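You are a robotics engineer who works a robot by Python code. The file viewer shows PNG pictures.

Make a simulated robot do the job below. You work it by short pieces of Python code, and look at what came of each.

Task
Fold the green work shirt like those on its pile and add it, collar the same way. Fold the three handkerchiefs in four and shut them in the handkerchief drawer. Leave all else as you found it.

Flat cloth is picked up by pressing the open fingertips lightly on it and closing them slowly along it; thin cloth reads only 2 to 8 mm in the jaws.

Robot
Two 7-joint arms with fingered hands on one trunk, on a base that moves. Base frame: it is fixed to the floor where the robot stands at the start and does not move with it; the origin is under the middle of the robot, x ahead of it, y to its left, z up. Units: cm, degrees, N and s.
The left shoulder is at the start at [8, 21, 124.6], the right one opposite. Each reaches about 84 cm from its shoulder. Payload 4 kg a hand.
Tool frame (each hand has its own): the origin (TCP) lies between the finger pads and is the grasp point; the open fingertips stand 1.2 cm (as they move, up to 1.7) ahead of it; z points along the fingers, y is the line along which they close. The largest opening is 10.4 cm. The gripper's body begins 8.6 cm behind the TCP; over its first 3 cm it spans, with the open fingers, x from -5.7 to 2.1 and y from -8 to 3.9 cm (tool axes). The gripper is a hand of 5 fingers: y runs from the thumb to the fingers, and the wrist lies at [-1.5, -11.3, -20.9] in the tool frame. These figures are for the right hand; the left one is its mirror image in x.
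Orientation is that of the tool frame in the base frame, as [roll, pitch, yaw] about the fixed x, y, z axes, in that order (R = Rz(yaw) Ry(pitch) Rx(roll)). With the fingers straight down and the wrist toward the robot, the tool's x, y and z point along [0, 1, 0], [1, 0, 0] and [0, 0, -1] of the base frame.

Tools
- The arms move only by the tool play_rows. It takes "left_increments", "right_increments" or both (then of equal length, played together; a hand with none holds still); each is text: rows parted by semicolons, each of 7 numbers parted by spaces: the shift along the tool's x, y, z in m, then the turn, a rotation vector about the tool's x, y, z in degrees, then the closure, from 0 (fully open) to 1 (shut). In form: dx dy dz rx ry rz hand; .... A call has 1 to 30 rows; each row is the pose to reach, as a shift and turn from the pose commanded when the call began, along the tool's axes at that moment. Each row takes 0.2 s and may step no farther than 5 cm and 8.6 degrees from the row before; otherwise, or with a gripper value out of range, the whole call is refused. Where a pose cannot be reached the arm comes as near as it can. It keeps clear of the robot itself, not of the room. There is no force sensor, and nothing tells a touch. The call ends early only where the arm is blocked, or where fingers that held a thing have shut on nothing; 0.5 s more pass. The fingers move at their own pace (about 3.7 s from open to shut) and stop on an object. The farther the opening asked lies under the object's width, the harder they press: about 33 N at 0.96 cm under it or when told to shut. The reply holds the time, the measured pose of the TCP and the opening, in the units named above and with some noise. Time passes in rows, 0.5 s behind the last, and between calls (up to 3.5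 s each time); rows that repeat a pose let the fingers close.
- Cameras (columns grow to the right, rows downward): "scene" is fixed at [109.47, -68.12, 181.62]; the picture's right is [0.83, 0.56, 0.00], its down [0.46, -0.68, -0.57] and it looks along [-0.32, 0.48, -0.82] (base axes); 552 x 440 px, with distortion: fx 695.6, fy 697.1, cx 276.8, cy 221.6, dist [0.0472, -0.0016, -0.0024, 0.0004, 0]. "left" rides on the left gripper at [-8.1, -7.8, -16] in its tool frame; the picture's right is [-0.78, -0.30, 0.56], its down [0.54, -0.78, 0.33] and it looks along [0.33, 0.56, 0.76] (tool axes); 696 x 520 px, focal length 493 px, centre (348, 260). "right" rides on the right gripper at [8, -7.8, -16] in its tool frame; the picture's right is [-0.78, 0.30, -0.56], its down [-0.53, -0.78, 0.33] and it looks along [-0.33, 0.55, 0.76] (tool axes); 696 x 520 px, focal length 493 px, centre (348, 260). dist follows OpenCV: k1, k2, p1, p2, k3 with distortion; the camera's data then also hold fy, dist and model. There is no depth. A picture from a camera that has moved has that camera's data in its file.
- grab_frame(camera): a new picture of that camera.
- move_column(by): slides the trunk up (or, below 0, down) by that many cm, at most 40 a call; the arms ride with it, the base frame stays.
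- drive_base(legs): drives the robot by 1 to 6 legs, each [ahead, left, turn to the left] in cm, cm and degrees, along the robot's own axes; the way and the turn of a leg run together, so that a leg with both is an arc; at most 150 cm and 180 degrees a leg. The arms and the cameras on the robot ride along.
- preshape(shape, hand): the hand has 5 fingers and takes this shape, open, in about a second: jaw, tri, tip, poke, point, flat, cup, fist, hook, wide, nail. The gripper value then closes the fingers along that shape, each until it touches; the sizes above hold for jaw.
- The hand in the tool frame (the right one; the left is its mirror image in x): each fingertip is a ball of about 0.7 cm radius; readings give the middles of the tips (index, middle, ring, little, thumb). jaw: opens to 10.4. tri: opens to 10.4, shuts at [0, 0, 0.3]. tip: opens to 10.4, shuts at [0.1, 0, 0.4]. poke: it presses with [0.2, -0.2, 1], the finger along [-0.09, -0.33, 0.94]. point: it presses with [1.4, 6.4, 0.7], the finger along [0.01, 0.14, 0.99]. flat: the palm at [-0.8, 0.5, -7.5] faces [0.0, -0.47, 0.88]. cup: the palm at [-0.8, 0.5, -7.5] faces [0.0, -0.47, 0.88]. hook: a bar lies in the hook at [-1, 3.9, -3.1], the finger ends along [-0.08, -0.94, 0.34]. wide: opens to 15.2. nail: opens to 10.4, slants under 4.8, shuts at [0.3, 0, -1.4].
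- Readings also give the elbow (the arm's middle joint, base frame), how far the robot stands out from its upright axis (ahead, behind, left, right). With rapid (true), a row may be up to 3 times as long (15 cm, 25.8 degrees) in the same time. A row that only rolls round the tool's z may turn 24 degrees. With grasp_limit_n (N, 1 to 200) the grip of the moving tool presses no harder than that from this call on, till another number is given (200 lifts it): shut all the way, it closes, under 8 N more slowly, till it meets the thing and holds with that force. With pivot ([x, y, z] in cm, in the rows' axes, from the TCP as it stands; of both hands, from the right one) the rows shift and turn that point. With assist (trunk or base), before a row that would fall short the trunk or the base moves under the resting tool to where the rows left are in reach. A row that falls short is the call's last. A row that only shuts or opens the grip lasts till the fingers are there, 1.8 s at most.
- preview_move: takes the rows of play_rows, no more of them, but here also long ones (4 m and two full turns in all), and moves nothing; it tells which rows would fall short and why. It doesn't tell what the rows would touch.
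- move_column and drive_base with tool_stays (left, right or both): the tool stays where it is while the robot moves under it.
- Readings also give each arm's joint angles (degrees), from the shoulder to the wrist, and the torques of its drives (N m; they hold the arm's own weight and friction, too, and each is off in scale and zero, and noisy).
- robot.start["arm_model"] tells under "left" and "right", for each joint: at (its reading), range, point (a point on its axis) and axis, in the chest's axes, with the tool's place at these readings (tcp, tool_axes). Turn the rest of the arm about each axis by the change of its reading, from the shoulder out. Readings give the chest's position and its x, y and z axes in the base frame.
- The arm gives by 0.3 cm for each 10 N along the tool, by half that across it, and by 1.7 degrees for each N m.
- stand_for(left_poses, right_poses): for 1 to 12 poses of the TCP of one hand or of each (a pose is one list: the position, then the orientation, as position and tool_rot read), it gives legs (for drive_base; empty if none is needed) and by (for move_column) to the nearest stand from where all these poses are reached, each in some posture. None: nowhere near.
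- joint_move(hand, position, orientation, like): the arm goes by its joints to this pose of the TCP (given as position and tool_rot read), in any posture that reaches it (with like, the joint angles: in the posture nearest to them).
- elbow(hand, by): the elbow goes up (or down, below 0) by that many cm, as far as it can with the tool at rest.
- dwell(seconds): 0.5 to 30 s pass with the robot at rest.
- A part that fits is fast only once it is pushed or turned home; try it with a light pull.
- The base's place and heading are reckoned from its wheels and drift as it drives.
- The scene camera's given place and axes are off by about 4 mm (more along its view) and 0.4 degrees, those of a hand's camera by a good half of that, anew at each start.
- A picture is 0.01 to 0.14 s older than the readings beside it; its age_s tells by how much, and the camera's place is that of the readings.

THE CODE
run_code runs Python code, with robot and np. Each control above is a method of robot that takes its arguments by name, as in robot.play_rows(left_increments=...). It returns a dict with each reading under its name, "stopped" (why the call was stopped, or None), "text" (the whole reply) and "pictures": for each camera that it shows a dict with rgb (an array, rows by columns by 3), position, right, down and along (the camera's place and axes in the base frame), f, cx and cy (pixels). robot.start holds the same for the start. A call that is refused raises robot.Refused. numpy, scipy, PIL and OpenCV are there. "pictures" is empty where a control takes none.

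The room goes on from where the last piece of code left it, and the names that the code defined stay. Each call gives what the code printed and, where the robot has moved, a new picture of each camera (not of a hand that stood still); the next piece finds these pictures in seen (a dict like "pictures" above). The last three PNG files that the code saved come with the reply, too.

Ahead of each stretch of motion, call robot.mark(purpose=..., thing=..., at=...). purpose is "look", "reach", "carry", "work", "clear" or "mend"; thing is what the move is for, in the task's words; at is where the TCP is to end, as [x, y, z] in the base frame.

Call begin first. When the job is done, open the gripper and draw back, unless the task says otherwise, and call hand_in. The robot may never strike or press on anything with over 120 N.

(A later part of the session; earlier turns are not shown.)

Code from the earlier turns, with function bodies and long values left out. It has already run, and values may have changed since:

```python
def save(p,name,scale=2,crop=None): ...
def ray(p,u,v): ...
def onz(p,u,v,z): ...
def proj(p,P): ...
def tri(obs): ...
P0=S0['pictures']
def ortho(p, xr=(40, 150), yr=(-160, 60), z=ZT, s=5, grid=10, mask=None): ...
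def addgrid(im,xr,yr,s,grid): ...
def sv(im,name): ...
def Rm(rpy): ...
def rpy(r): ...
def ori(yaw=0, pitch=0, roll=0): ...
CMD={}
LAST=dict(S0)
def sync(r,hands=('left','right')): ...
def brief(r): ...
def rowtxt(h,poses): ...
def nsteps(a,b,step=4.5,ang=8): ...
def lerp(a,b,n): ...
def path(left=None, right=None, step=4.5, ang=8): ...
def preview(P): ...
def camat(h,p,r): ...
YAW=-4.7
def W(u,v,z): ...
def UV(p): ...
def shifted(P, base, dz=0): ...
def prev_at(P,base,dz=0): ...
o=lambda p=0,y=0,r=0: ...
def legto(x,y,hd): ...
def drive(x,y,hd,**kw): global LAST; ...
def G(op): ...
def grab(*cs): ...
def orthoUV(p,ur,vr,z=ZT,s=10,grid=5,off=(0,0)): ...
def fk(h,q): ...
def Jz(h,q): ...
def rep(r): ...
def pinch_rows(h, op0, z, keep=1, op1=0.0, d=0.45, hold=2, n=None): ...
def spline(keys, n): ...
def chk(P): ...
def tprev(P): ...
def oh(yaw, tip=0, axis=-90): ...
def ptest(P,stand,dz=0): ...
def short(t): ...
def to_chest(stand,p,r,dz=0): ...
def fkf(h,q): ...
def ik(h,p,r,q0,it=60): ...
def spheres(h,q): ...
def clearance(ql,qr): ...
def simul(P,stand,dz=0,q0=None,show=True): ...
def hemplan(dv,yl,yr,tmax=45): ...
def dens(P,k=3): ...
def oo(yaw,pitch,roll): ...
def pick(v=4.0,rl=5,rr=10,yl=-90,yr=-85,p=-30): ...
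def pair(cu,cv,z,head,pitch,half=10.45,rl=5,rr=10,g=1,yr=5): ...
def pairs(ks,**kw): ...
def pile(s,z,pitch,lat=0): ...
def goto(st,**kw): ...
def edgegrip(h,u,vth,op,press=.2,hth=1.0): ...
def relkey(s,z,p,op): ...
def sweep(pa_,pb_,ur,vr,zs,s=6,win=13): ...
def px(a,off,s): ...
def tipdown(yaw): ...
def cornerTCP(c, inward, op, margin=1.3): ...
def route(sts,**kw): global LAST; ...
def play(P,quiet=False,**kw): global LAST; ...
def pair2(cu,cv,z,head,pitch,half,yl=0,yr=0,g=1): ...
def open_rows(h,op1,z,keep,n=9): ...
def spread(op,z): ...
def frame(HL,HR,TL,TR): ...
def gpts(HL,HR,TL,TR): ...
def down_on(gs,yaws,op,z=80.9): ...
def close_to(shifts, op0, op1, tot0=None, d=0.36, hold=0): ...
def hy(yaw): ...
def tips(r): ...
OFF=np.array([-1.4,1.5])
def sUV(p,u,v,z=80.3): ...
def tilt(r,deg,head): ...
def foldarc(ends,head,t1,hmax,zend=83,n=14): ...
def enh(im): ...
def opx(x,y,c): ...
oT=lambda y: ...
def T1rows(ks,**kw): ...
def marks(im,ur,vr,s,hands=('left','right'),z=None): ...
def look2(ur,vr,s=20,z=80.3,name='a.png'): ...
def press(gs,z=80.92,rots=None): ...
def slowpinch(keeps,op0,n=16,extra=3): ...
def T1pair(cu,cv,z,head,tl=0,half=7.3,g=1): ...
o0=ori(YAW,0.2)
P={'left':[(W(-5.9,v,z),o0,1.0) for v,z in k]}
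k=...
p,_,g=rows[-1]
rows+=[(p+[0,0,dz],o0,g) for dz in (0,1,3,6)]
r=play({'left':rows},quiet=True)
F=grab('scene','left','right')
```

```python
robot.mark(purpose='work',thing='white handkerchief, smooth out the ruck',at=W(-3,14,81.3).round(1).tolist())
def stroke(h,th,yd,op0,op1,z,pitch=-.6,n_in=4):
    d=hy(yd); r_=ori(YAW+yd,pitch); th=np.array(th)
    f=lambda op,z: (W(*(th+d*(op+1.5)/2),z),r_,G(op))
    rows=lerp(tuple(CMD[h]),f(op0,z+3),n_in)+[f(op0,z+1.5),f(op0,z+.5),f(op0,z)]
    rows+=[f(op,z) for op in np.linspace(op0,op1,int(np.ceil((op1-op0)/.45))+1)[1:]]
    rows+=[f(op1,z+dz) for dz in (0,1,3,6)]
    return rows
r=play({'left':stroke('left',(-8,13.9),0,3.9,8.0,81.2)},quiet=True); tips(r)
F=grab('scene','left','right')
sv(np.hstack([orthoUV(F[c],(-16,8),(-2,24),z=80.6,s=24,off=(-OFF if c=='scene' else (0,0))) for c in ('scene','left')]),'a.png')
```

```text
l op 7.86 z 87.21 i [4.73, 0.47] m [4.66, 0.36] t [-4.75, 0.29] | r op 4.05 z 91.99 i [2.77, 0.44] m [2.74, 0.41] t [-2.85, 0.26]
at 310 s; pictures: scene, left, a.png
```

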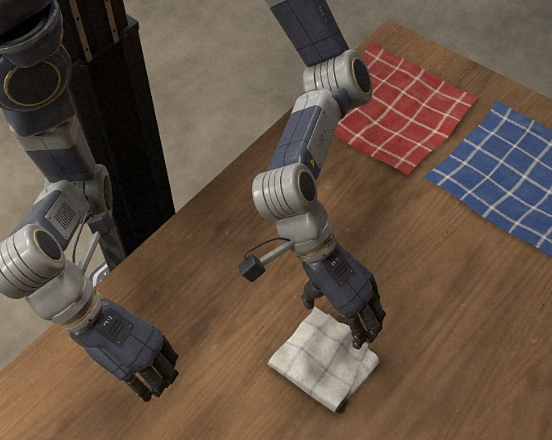

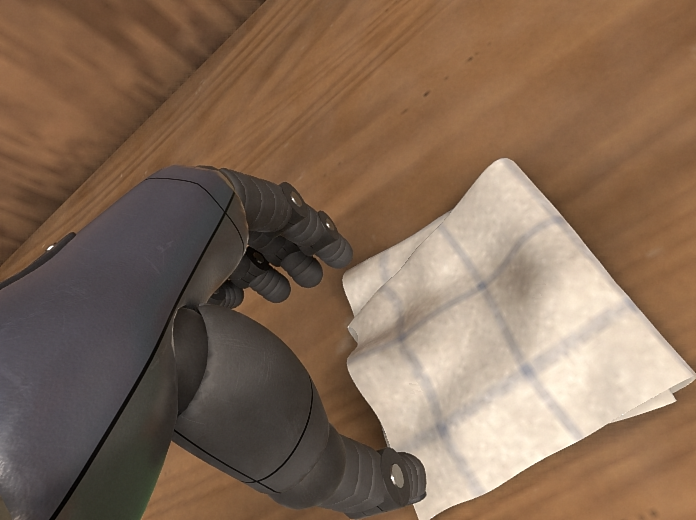

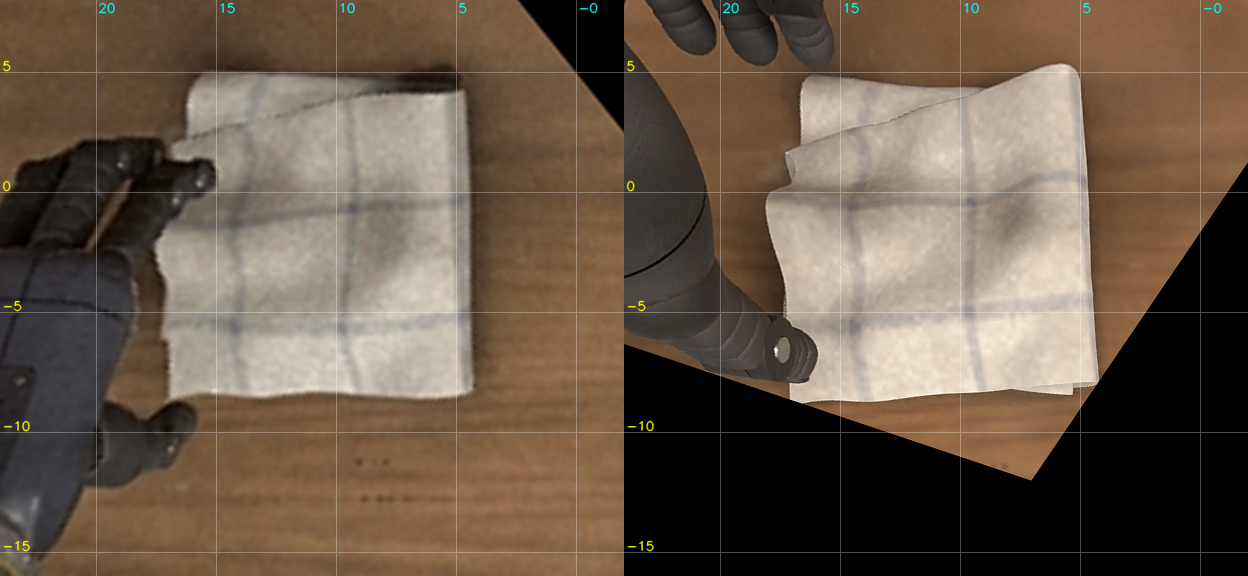

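```python
F=grab('scene','left','right')
save(F['scene'],'s.png',2)
sv(orthoUV(F['scene'],(-50,40),(-10,90),z=80.2,s=10,off=-OFF),'o.png')
save(robot.start['pictures']['left'],'l0.png',2)
```

```text
at 310 s; pictures: s.png, o.png, l0.png
```

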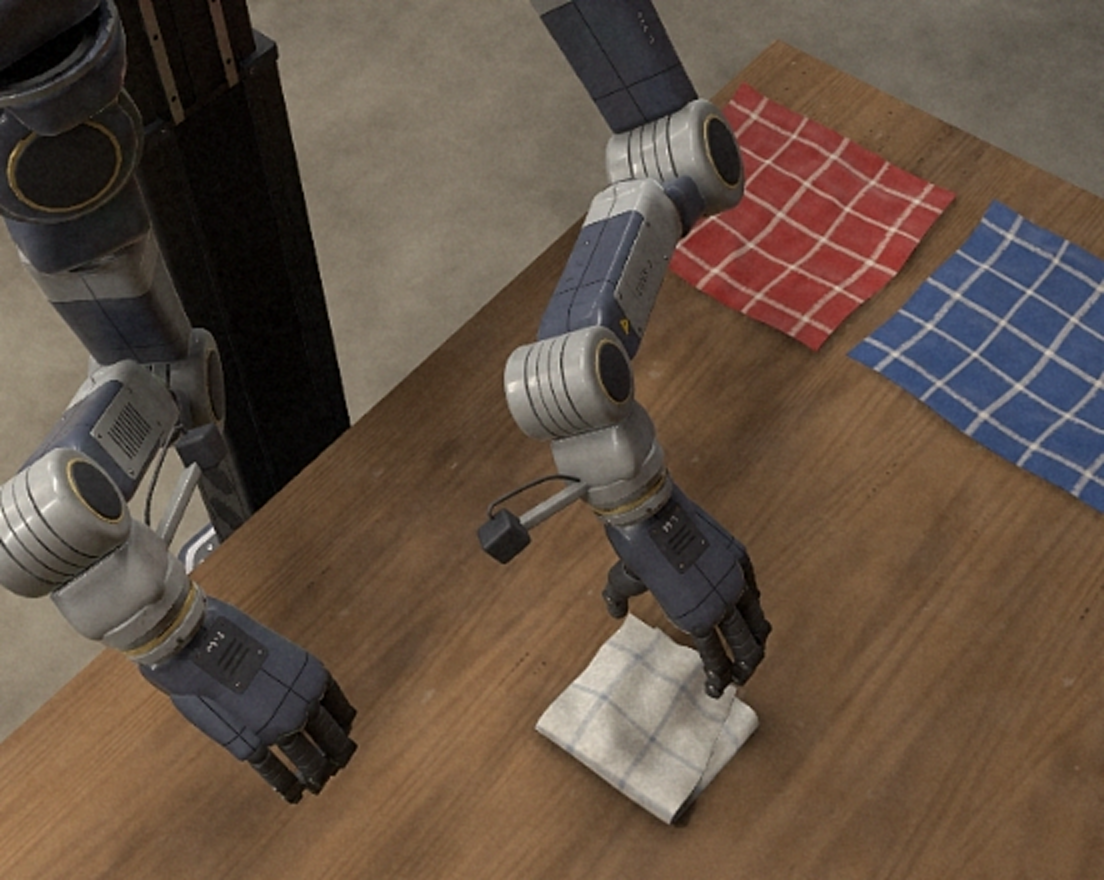

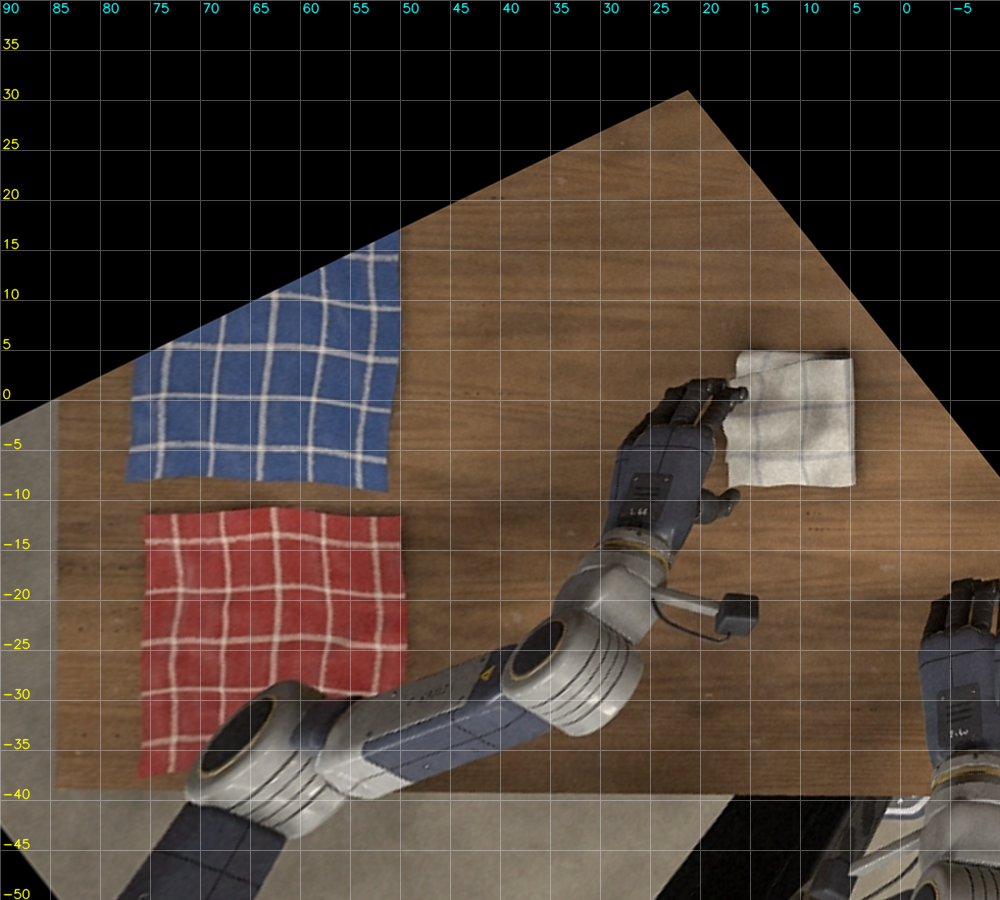

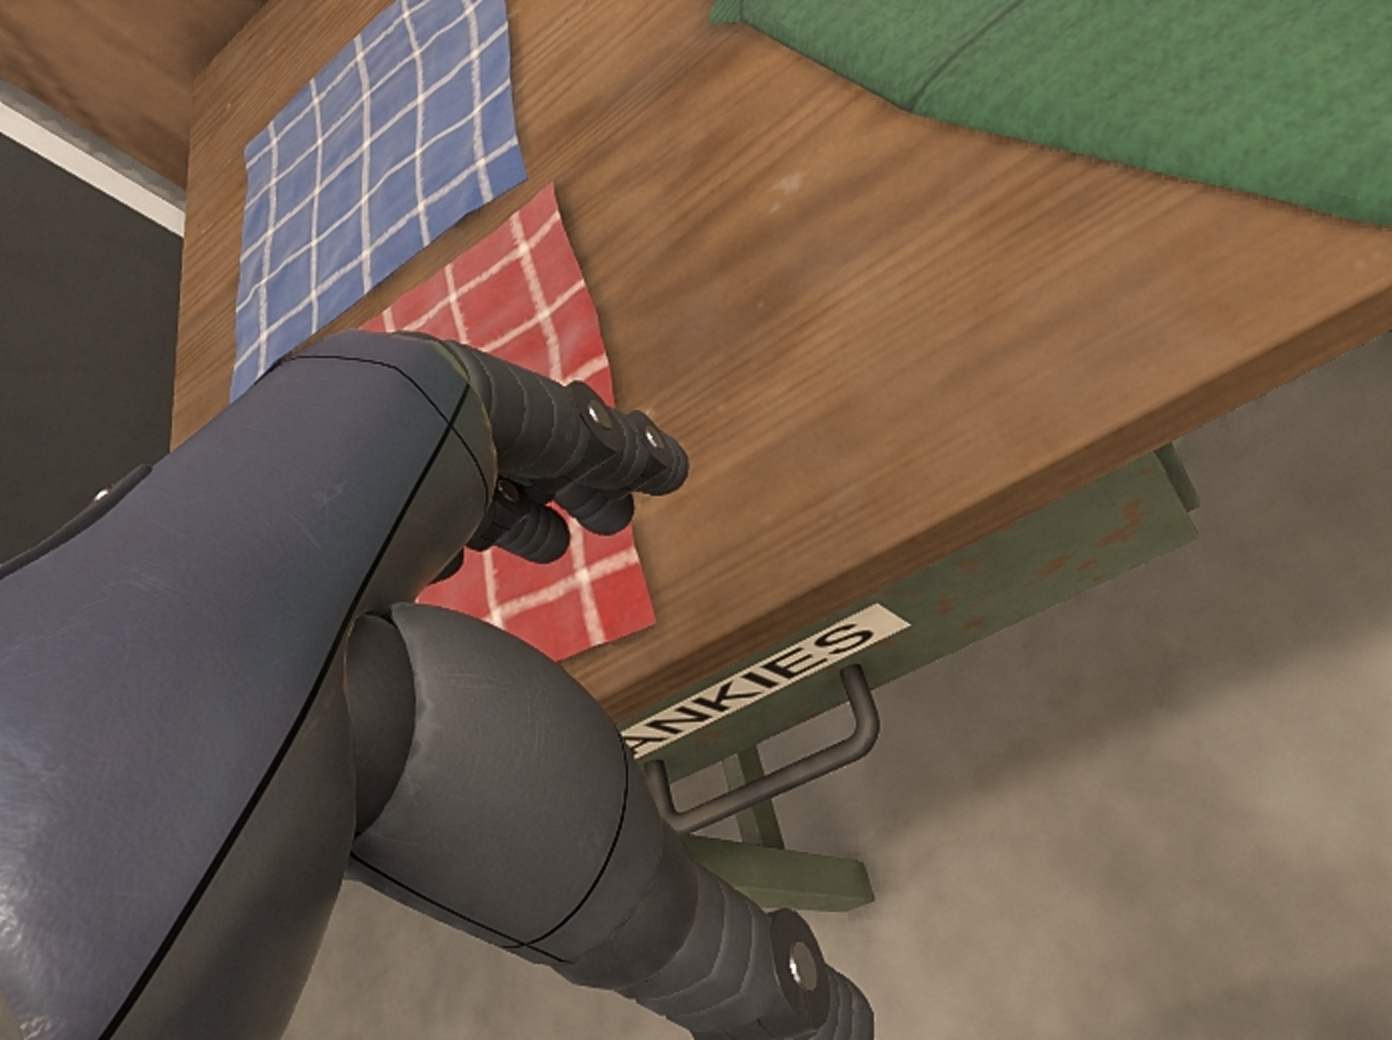

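```python
import linecache
sv(np.hstack([F['left']['rgb'],F['right']['rgb']]),'a.png')
sv(orthoUV(F['scene'],(-140,40),(0,200),z=0,s=4,grid=20,off=-OFF),'o.png')
im=orthoUV(F['scene'],(-42,22),(45,82),z=80.2,s=18,off=-OFF); im2=orthoUV(P0['scene'],(-42,22),(45,82),z=80.2,s=18,off=-OFF)
sv(np.hstack([im,im2]),'b.png')
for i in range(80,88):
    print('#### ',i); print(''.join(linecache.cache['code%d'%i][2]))
```

```text
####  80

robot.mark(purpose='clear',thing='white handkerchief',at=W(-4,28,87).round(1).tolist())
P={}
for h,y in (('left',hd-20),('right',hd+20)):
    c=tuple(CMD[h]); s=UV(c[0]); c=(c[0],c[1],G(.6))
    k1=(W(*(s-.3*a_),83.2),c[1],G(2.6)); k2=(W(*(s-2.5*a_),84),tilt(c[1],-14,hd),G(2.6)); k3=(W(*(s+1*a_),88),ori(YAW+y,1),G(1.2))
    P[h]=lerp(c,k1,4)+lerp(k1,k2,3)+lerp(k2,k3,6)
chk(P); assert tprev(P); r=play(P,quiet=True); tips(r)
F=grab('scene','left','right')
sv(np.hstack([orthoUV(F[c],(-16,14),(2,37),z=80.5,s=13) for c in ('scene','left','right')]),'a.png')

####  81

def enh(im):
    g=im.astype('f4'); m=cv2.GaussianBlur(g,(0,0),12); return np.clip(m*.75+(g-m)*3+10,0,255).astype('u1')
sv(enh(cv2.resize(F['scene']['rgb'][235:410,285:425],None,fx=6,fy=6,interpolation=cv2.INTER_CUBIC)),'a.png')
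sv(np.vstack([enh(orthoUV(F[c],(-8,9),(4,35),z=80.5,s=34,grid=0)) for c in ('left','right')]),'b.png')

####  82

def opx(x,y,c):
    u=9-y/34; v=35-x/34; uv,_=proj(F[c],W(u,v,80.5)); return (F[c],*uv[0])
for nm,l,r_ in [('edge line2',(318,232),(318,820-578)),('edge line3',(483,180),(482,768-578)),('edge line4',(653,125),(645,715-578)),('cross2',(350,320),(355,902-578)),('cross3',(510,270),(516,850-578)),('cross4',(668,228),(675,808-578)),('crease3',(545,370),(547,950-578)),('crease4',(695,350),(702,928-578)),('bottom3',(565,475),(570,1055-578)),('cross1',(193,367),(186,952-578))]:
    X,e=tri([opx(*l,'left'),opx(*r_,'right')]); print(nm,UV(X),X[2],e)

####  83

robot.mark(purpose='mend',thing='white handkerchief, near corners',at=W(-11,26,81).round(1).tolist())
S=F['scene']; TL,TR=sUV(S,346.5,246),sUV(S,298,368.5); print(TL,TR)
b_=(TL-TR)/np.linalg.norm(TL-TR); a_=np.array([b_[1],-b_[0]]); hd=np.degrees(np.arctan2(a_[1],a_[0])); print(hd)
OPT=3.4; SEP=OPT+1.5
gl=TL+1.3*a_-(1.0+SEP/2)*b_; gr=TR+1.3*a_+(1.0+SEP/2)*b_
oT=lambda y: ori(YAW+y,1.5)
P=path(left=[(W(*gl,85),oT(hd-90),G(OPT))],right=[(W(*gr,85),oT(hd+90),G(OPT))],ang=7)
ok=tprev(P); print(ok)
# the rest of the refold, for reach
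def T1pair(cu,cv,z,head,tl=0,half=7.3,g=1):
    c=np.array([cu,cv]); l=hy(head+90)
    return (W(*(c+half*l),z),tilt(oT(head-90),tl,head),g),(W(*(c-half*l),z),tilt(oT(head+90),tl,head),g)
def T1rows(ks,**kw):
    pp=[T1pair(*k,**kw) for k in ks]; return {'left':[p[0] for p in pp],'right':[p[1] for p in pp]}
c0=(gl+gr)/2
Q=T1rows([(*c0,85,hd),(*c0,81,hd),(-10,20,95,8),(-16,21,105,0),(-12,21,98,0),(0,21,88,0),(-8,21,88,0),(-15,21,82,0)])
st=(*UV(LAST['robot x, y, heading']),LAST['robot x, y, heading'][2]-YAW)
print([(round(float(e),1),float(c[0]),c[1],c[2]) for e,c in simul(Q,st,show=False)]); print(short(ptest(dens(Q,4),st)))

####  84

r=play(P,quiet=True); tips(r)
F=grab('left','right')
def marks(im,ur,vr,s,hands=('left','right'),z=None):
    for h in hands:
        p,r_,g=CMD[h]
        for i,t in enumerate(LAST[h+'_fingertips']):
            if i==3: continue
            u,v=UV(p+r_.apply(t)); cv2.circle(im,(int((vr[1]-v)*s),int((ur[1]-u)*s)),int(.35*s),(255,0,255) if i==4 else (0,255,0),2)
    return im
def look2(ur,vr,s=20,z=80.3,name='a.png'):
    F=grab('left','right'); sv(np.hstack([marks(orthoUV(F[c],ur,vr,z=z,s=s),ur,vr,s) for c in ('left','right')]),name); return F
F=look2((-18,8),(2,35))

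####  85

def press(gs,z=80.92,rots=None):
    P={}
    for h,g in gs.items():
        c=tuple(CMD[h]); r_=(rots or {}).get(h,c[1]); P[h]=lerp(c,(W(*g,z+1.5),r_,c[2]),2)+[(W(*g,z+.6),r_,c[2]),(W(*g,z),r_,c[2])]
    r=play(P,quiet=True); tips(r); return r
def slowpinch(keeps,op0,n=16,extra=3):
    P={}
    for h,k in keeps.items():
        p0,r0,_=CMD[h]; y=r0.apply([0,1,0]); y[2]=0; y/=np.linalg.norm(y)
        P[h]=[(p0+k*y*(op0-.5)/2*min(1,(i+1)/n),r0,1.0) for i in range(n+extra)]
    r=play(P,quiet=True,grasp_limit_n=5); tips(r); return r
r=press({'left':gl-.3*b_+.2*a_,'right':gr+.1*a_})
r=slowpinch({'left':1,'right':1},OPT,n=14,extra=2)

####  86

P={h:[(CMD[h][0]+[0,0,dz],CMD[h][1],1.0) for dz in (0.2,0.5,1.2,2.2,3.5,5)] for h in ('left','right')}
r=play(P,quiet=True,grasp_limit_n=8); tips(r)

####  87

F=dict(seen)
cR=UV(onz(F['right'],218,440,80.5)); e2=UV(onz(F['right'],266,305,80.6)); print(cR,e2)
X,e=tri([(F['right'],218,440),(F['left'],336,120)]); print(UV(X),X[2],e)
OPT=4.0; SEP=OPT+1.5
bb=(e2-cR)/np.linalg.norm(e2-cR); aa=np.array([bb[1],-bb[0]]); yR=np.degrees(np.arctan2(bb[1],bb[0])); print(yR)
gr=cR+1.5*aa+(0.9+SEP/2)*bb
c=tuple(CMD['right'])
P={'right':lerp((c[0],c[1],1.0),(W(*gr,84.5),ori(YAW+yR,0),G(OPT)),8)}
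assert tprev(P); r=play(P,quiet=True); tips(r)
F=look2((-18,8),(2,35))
at 310 s; pictures: a.png, o.png, b.png
```

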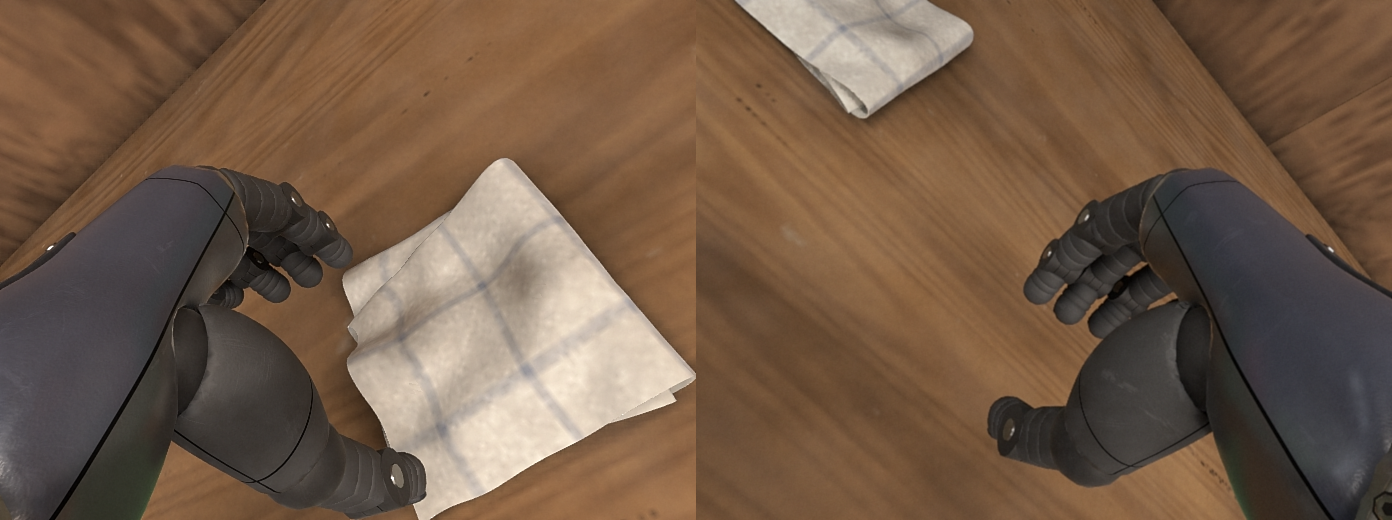

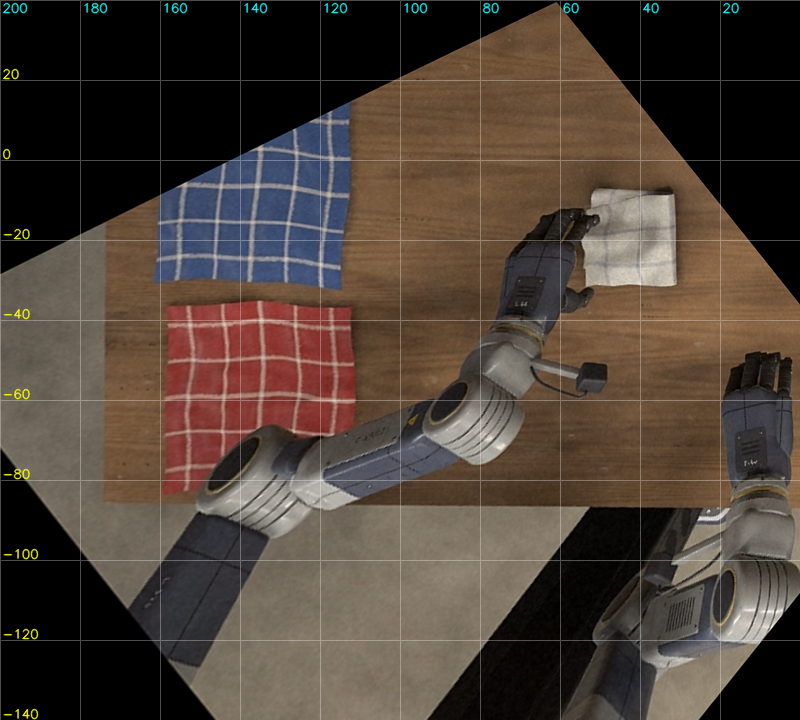

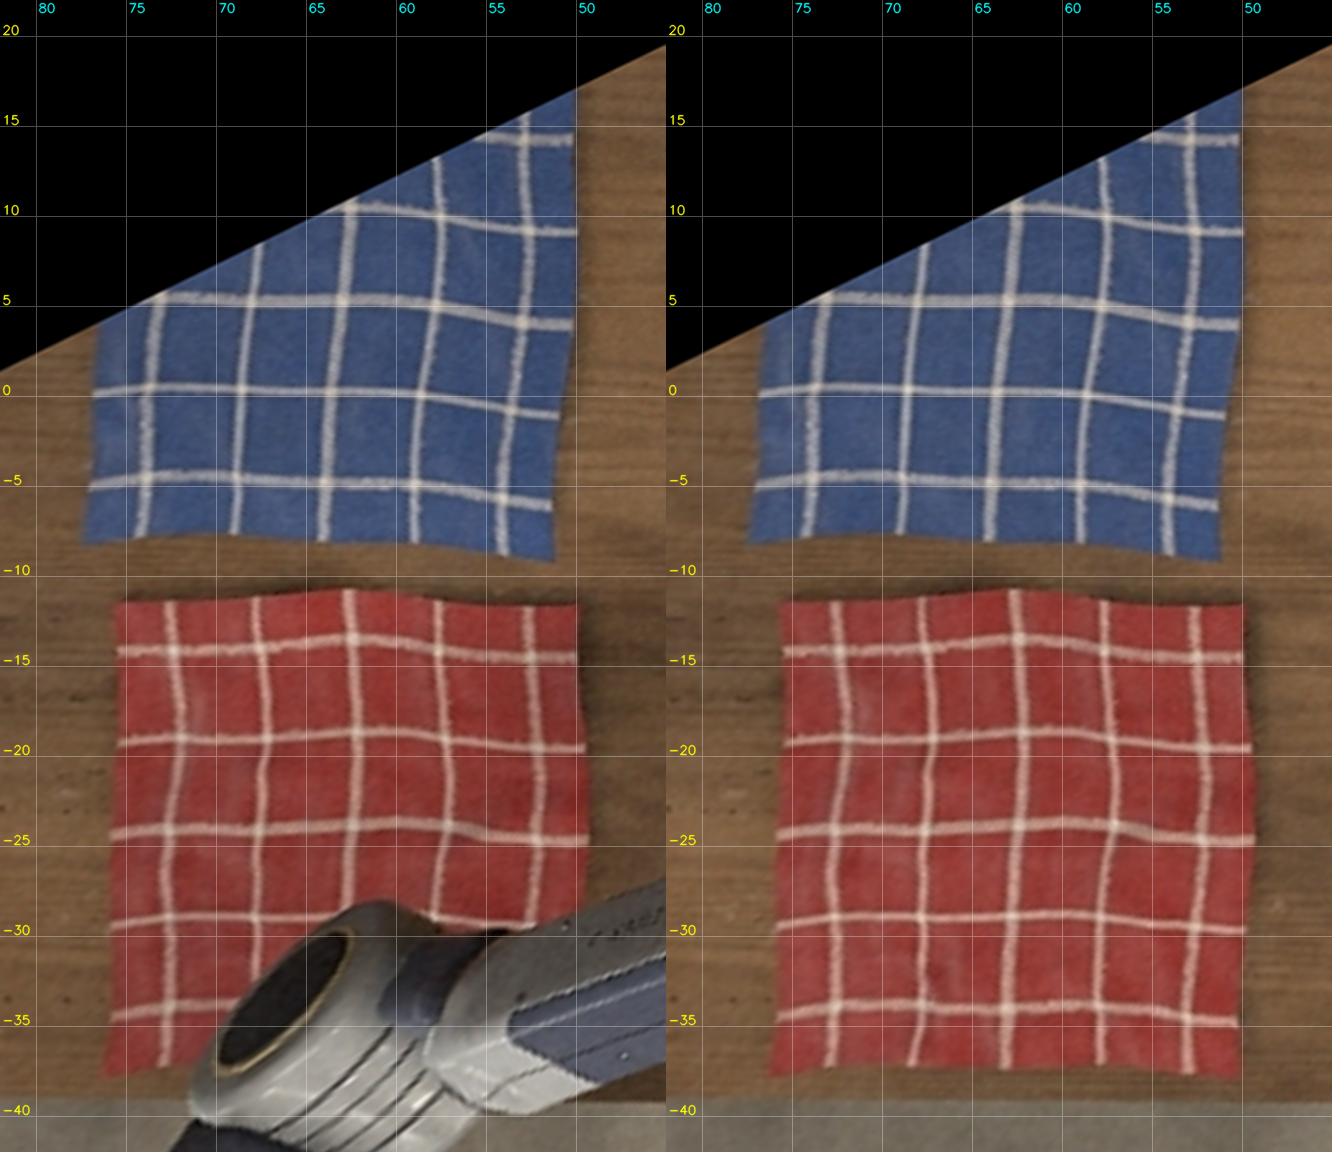

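```python
def redseq(cv=63.2):
    return T1rows([(-36,cv,86,0),(-36,cv,81,0),(-35,cv,95,0),(-37,cv,108,0,-8),(-30,cv,99,0),(-18,cv,89.5,0),(-29,cv,82,0)],half=8.4)
def blueseq(cv=64.3,cf=36):
    return T1rows([(-7,cv,86,0),(-7,cv,81,0),(-12,cv-4,97,0),(-20,cf+10,108,0,-4),(-26,cf,108,0,-8),(-19,cf,99,0),(-7,cf,89.5,0),(-19,cf,82,0)],half=8.4)
for st in [(-75,50,0),(-77,56,0),(-77,63,0),(-73,50,0)]:
    Q=redseq(); print(st,[(round(float(e),1),float(c[0])) for e,c in simul(Q,st,show=False)]); print('  ',short(ptest(dens(Q,4),st)))
for st in [(-66,50,0),(-63,50,0),(-60,50,0)]:
    Q=blueseq(); print(st,[(round(float(e),1),float(c[0])) for e,c in simul(Q,st,show=False)]); print('  ',short(ptest(dens(Q,4),st)))
```

```text
(-75, 50, 0) [(0.1, 5.8), (0.0, 5.8), (1.9, 4.7), (13.4, 7.7), (11.2, 3.8), (29.6, 11.5), (12.7, 2.9)]
   OK
(-77, 56, 0) [(7.0, 2.2), (6.8, 2.2), (9.4, 2.0), (19.5, 7.4), (16.6, 4.2), (34.9, 10.1), (19.2, 4.4)]
   OK
(-77, 63, 0) [(0.0, 5.8), (0.0, 5.8), (0.0, 5.8), (0.0, 5.8), (0.0, 5.8), (0.0, 5.8), (0.0, 5.8)]
   OK
(-73, 50, 0) [(0.0, 5.8), (0.0, 5.8), (0.1, 5.7), (14.5, 9.9), (8.1, 3.3), (26.4, 10.1), (9.0, 2.3)]
   OK
(-66, 50, 0) [(0.0, 5.8), (0.0, 5.8), (0.0, 5.8), (0.0, 5.8), (0.0, 5.8), (0.0, 5.8), (0.0, 5.8), (0.0, 5.8)]
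   OK
(-63, 50, 0) [(0.0, 5.8), (0.0, 5.8), (0.0, 5.8), (0.0, 5.8), (0.0, 5.8), (0.0, 5.8), (0.0, 5.8), (0.0, 5.8)]
   OK
(-60, 50, 0) [(0.0, 5.8), (0.0, 5.8), (0.0, 5.8), (0.0, 5.8), (0.0, 5.8), (0.0, 5.8), (0.0, 5.8), (0.0, 5.8)]
   OK
at 310 s; pictures: scene
```

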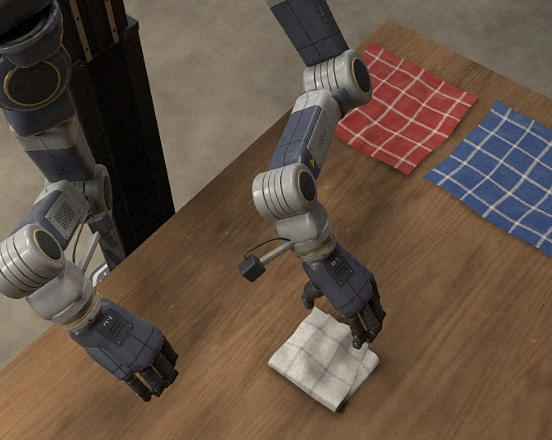

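```python
robot.mark(purpose='reach',thing='red handkerchief, near corners',at=W(-36,72.6,81).round(1).tolist())
r=goto((-75,50,0))
OPT=4.2; SEP=OPT+1.5
TL=np.array([-37.5,76.2]); TR=np.array([-37.7,50.2])
gl=TL+[1.6,-(0.9+SEP/2)]; gr=TR+[1.6,(0.9+SEP/2)]
oL=ori(YAW-90,0.2); oR=ori(YAW+90,0.2)
P=path(left=[(W(-31,66,90),ori(YAW-50,0),G(5.5)),(W(*gl,85.5),oL,G(OPT))],right=[(W(-36,38,91),ori(YAW+55,0),G(OPT)),(W(*gr,85.5),oR,G(OPT))],ang=7)
chk(P); print(tprev(P))
st=(*UV(LAST['robot x, y, heading']),LAST['robot x, y, heading'][2]-YAW)
Q=dens(redseq(),3); PP={h:P[h]+Q[h] for h in P}; print(tprev(PP))
print([(round(float(e),1),float(c[0])) for e,c in simul(PP,st,show=False)])
```

```text
t 312.5 stopped None base [19.62, 20.61, -4.0] chest [20.02, 20.58, 124.47]
  left [67.8, 8.84, 87.16] [-179.5, 0.1, 85.3] open 7.86 q [-6.7, 39.9, -58.7, 80.0, 1.0, -85.0, 63.7] elb [47.8, 39.1, 100.8]
  right [51.19, -13.81, 91.99] [-179.8, 0.1, 100.3] open 4.05 q [107.8, -0.6, -62.6, 124.6, 31.5, -101.8, -47.3] elb [25.0, 1.0, 94.5]
left max step 2.98 max turn 6.67 min z 85.5
right max step 2.81 max turn 5.83 min z 85.5
True
True
[(0.0, 13.3), (0.0, 14.5), (0.0, 15.8), (0.0, 17.4), (0.0, 19.4), (0.0, 20.7), (0.0, 20.4), (0.0, 20.1), (0.0, 17.9), (0.0, 15.8), (0.0, 13.6), (0.0, 11.5), (0.0, 9.5), (0.0, 7.5), (0.0, 5.8), (0.0, 5.8), (0.0, 5.8), (0.0, 5.8), (0.0, 5.8), (0.0, 5.8), (0.0, 5.8), (0.0, 5.8), (0.0, 5.8), (0.0, 5.8), (0.0, 5.8), (0.0, 5.8), (0.0, 5.8), (0.0, 5.8), (0.0, 5.8), (0.0, 5.8), (0.0, 5.8), (0.0, 5.8), (0.0, 5.8)]
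at 312 s; pictures: scene, right, left
```

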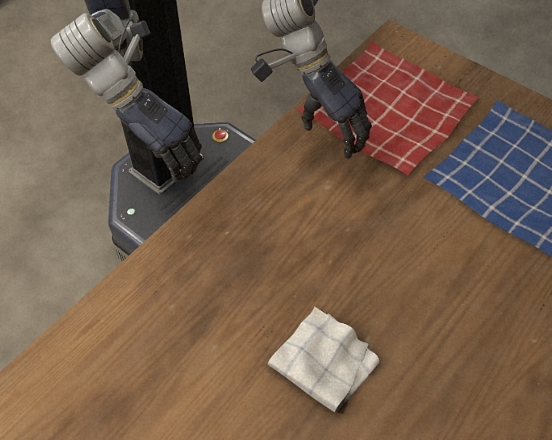

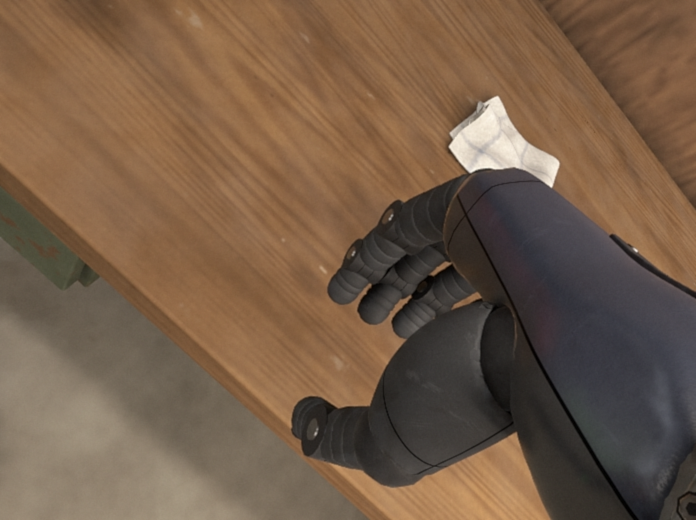

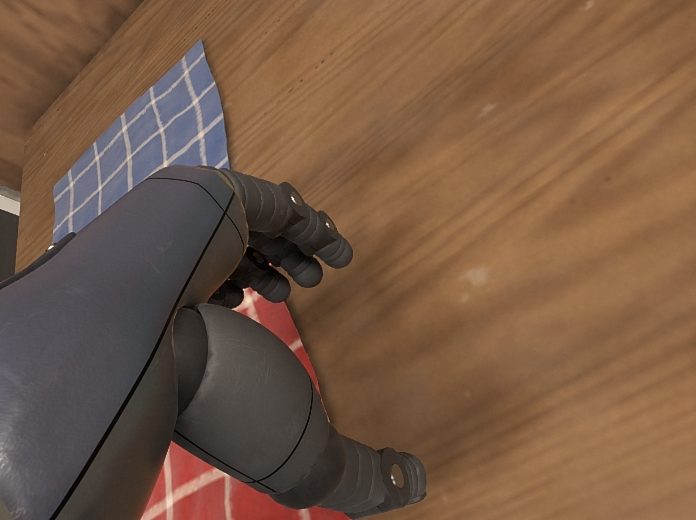

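```python
r=play(P,quiet=True); brief(r)
F=look2((-45,-12),(46,80),s=20)
FR0=F
```

```text
t 316.2 stopped None base [19.62, 20.61, -4.0] chest [20.07, 20.76, 124.51]
  left [60.6, 39.15, 85.46] [179.7, -0.1, -4.7] open 4.2 q [70.6, 34.1, -73.1, 91.3, 70.2, -94.7, -79.3] elb [34.2, 56.7, 99.4]
  right [58.81, 20.8, 85.47] [179.9, 0.2, 175.1] open 4.2 q [27.7, 30.9, -69.1, 91.9, 55.2, -75.2, -45.2] elb [37.7, -10.3, 98.4]
at 316 s; pictures: scene, right, left, a.png
```

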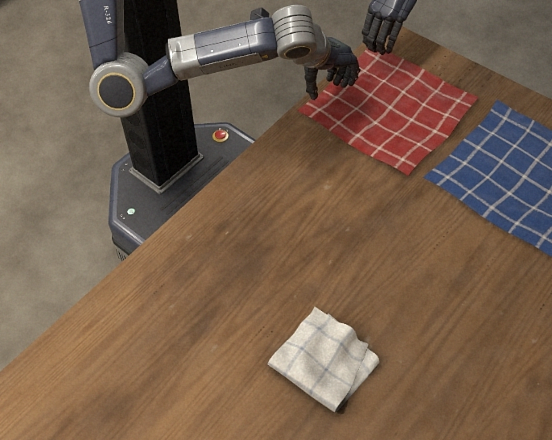

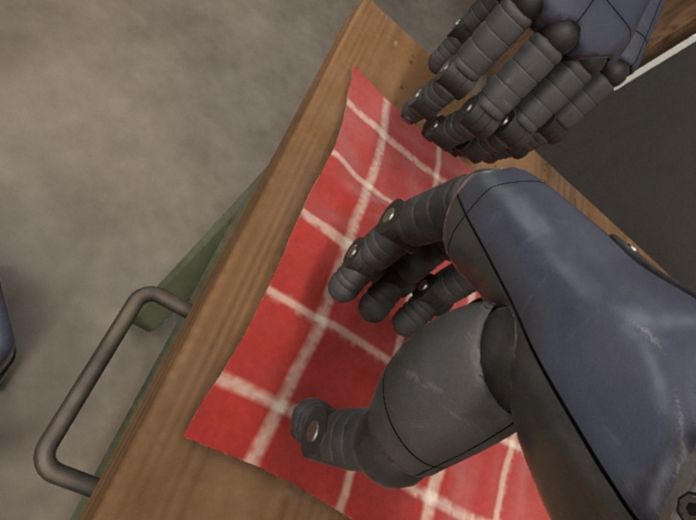

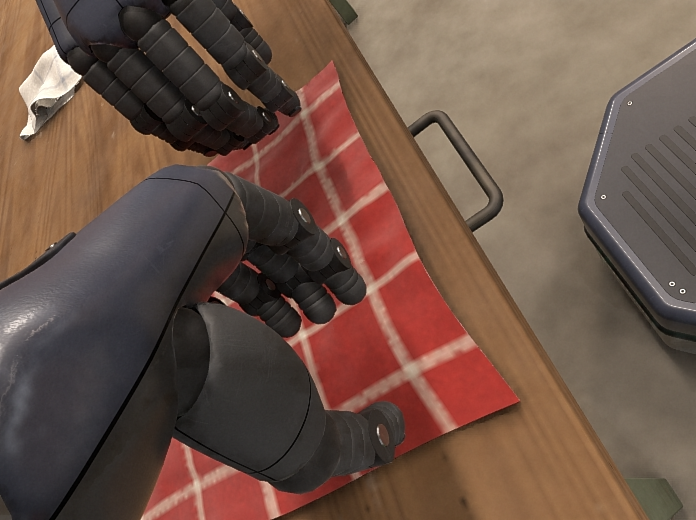

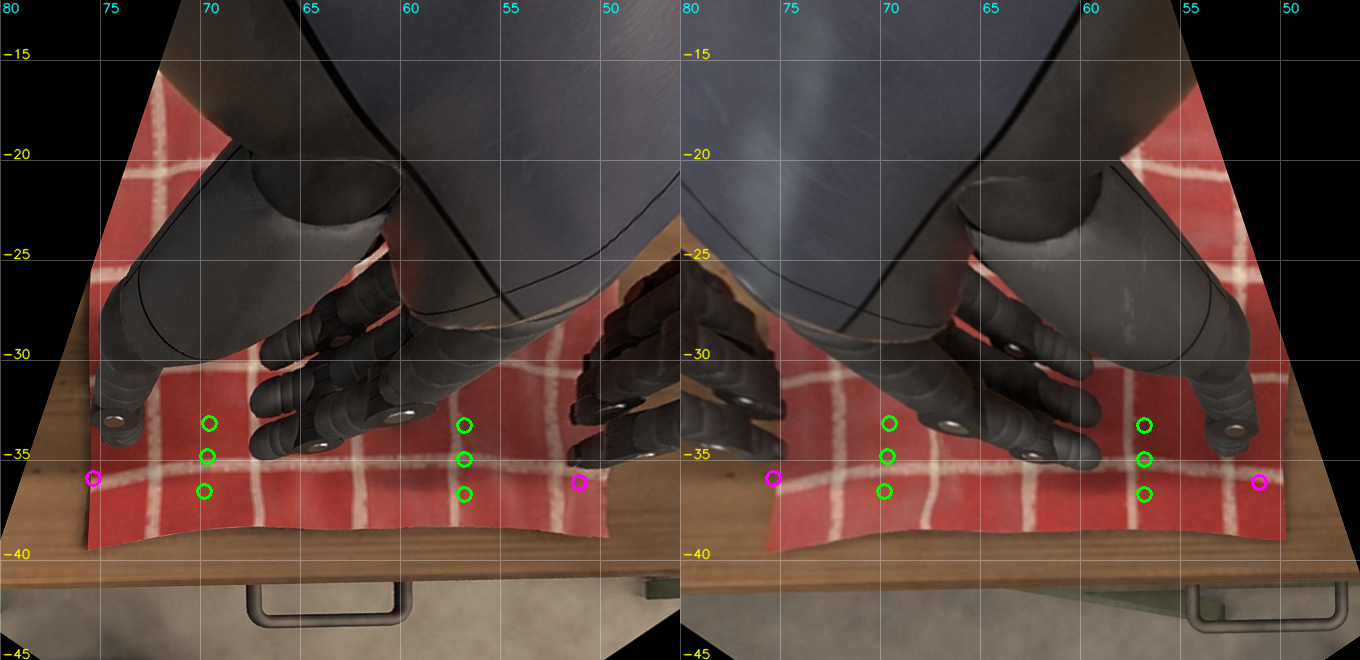

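```python
S=dict(seen)
for nm,l,r_ in [('TL',(520,402),(356,67)),('TR',(333,60),(185,437)),('handle left bend',(496,203),(146,294)),('handle right bend',(438,117),(44,461))]:
    X,e=tri([(S['left'],*l),(S['right'],*r_)]); print(nm,UV(X),X[2],e)
print(UV(onz(S['left'],520,402,80.25)),UV(onz(S['right'],185,437,80.25)))
X,e=tri([(S['left'],438,117),(S['right'],44,461),(P0['left'],435,368)]); print(UV(X),X[2],e)
sv(np.hstack([orthoUV(FR0[c],(-52,-36),(38,64),z=70,s=26,grid=2) for c in ('left','right')]),'b.png')
```

```text
TL [-39.49  75.69] 80.31 [0.01 0.01]
TR [-38.93  49.69] 80.29 [0.03 0.03]
handle left bend [-42.38  58.99] 67.48 [0.04 0.04]
handle right bend [-42.18  47.73] 67.23 [0.02 0.02]
[-39.49  75.67] [-38.9  49.7]
[-41.47  47.27] 67.13 [0.73 0.87 1.56]
at 316 s; pictures: b.png
```

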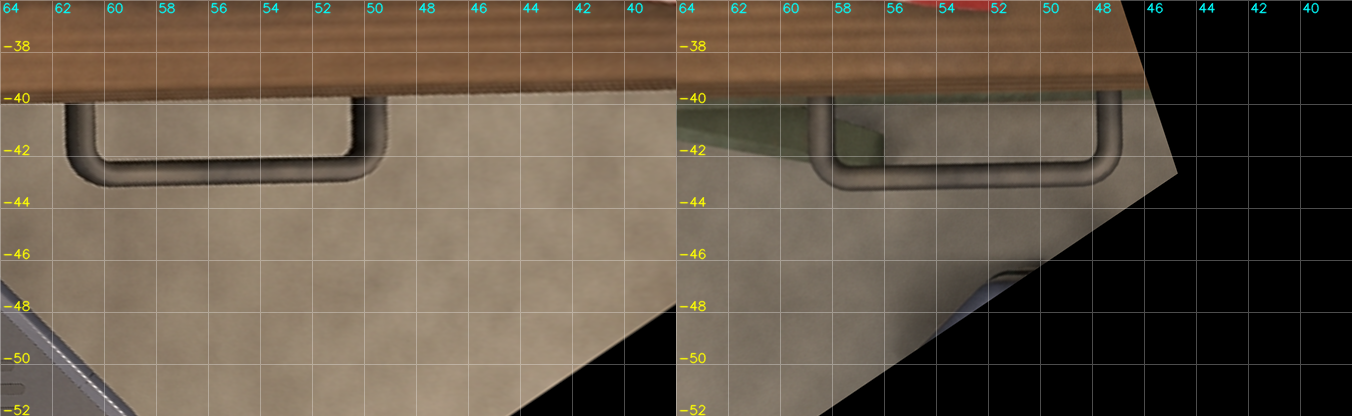

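```python
OFF=np.array([-3.0,0.9])
gl=np.array([-37.35,71.85]); gr=np.array([-37.05,53.45])
r=press({'left':gl,'right':gr},z=80.87)
robot.mark(purpose='work',thing='red handkerchief, first fold',at=W(-30,71,82).round(1).tolist())
r=play({h:pinch_rows(h,OPT,80.87,keep=.6,op1=2.2,d=.3,hold=1) for h in ('left','right')},quiet=True,grasp_limit_n=4); tips(r)
```

```text
l op 4.26 z 81.23 i [2.66, 0.41] m [2.83, 0.41] t [-2.87, 0.25] | r op 4.26 z 81.2 i [2.82, 0.32] m [2.84, 0.4] t [-2.94, 0.33]
l op 2.76 z 81.18 i [1.96, 0.36] m [1.98, 0.27] t [-1.81, 0.28] | r op 2.82 z 81.19 i [2.1, 0.43] m [2.12, 0.29] t [-1.85, 0.23]
at 320 s; pictures: scene, right, left
```

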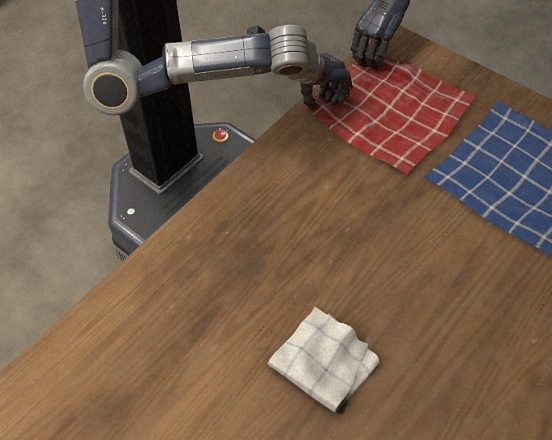

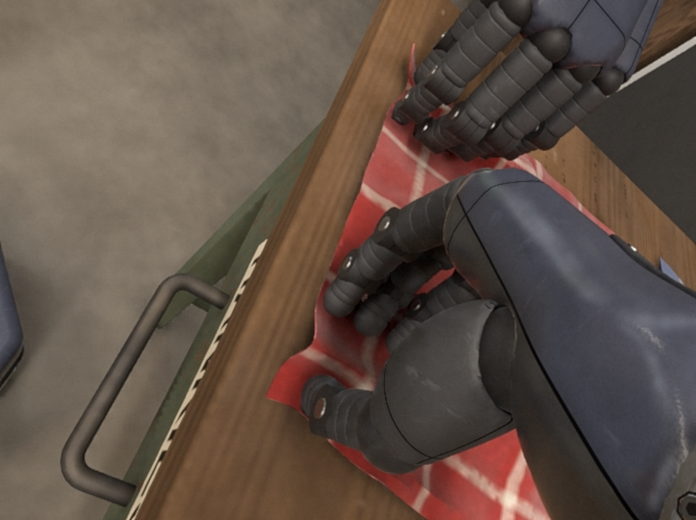

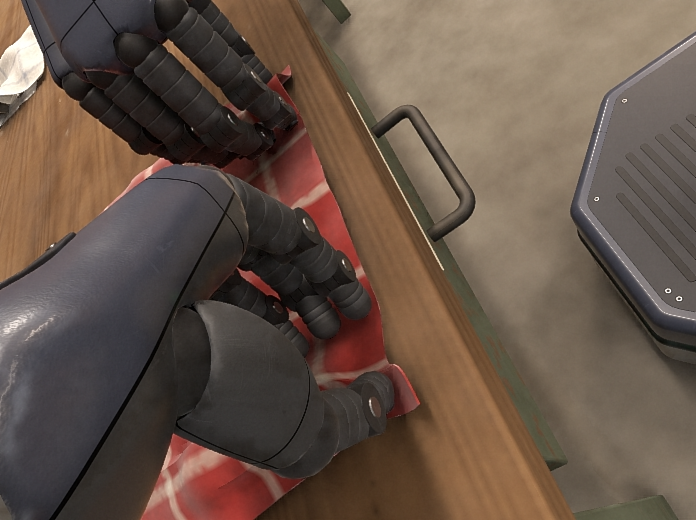

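```python
r=play({h:pinch_rows(h,2.2,80.9,keep=.6,op1=0,d=.32,hold=4) for h in ('left','right')},quiet=True,grasp_limit_n=6); tips(r)
P={h:[(CMD[h][0]+[0,0,dz],CMD[h][1],1.0) for dz in (0.2,0.5,1.2,2.2,3.5,5)] for h in ('left','right')}
r=play(P,quiet=True,grasp_limit_n=8); tips(r)
print(UV(CMD['left'][0]),UV(CMD['right'][0]))
```

```text
l op 1.89 z 81.15 i [1.52, 0.24] m [1.43, 0.28] t [-0.99, 0.14] | r op 1.17 z 81.17 i [1.31, 0.46] m [1.12, 0.26] t [-0.47, 0.04]
STOPPED: stopped in row 6 (left hand): the held thing left the tool; the commanded pose is now the measured one | stopped in row 6 (left hand): the held thing left the tool; the commanded pose is now the measured one
t 324.6 stopped stopped in row 6 (left hand): the held thing left the tool; the commanded pose is now the measured one base [19.62, 20.61, -4.0] chest [20.05, 20.74, 124.48]
  left [59.01, 37.54, 85.9] [179.7, -0.1, -4.7] open 0.0 q [72.9, 31.3, -75.3, 96.0, 68.1, -95.6, -76.6] elb [33.1, 55.8, 98.6]
  right [57.88, 21.37, 85.91] [179.9, 0.2, 175.1] open 0.48 q [27.7, 30.3, -69.9, 93.9, 54.0, -75.6, -43.2] elb [37.5, -10.2, 98.2]
l op 0.0 z 85.9 i [0.57, 0.36] m [0.5, 0.44] t [-0.7, 0.31] | r op 0.48 z 85.91 i [0.89, 0.43] m [0.79, 0.34] t [-0.48, 0.12]
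[-37.31  70.72] [-37.11  54.51]
at 325 s; pictures: scene, right, left
```

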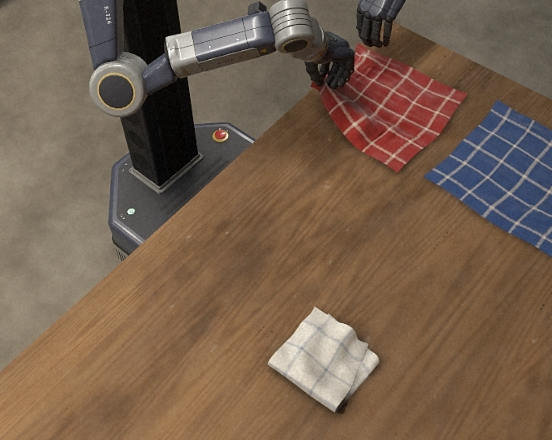

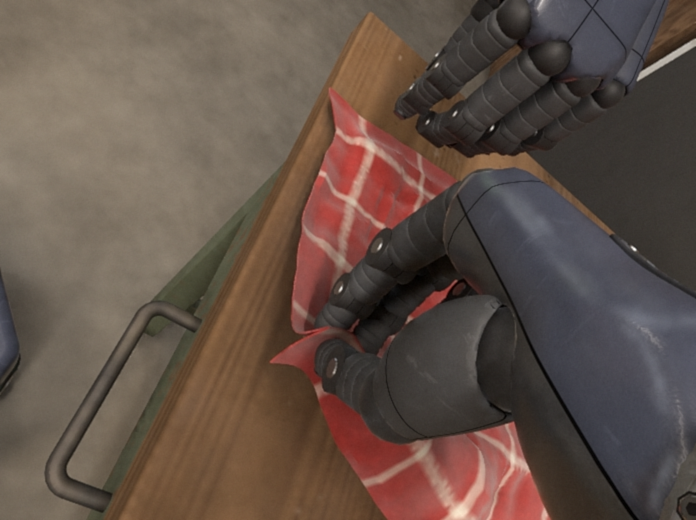

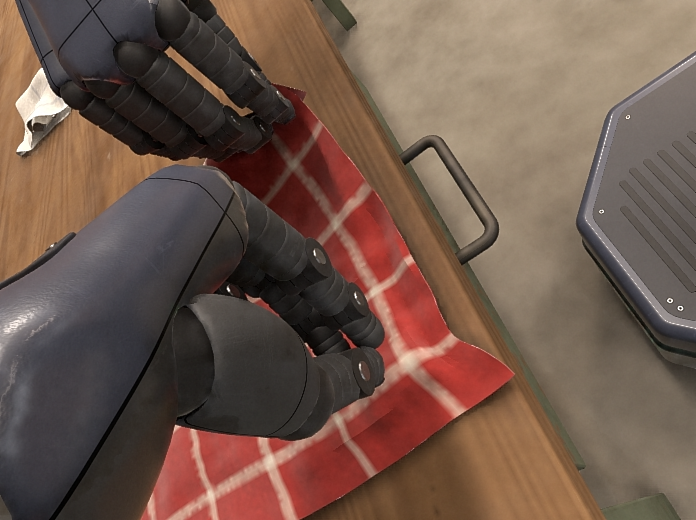

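```python
S=dict(seen)
for nm,l,r_ in [('TL',(515,374),(330,88)),('line1 edge',(455,338),(337,135)),('line2 edge',(411,256),(322,172)),('line3 edge',(371,187),(302,229)),('cross11',(407,367),(371,146))]:
    X,e=tri([(S['left'],*l),(S['right'],*r_)]); print(nm,UV(X),X[2],e)
F=look2((-45,-18),(48,78),s=22)
```

```text
TL [-41.31  72.84] 80.63 [0.01 0.01]
line1 edge [-39.51  70.05] 80.34 [0.05 0.05]
line2 edge [-39.64  65.66] 81.48 [0.01 0.01]
line3 edge [-39.5   61.03] 82.19 [0.01 0.01]
cross11 [-37.21  70.45] 81.1 [0.11 0.11]
at 325 s; pictures: a.png
```

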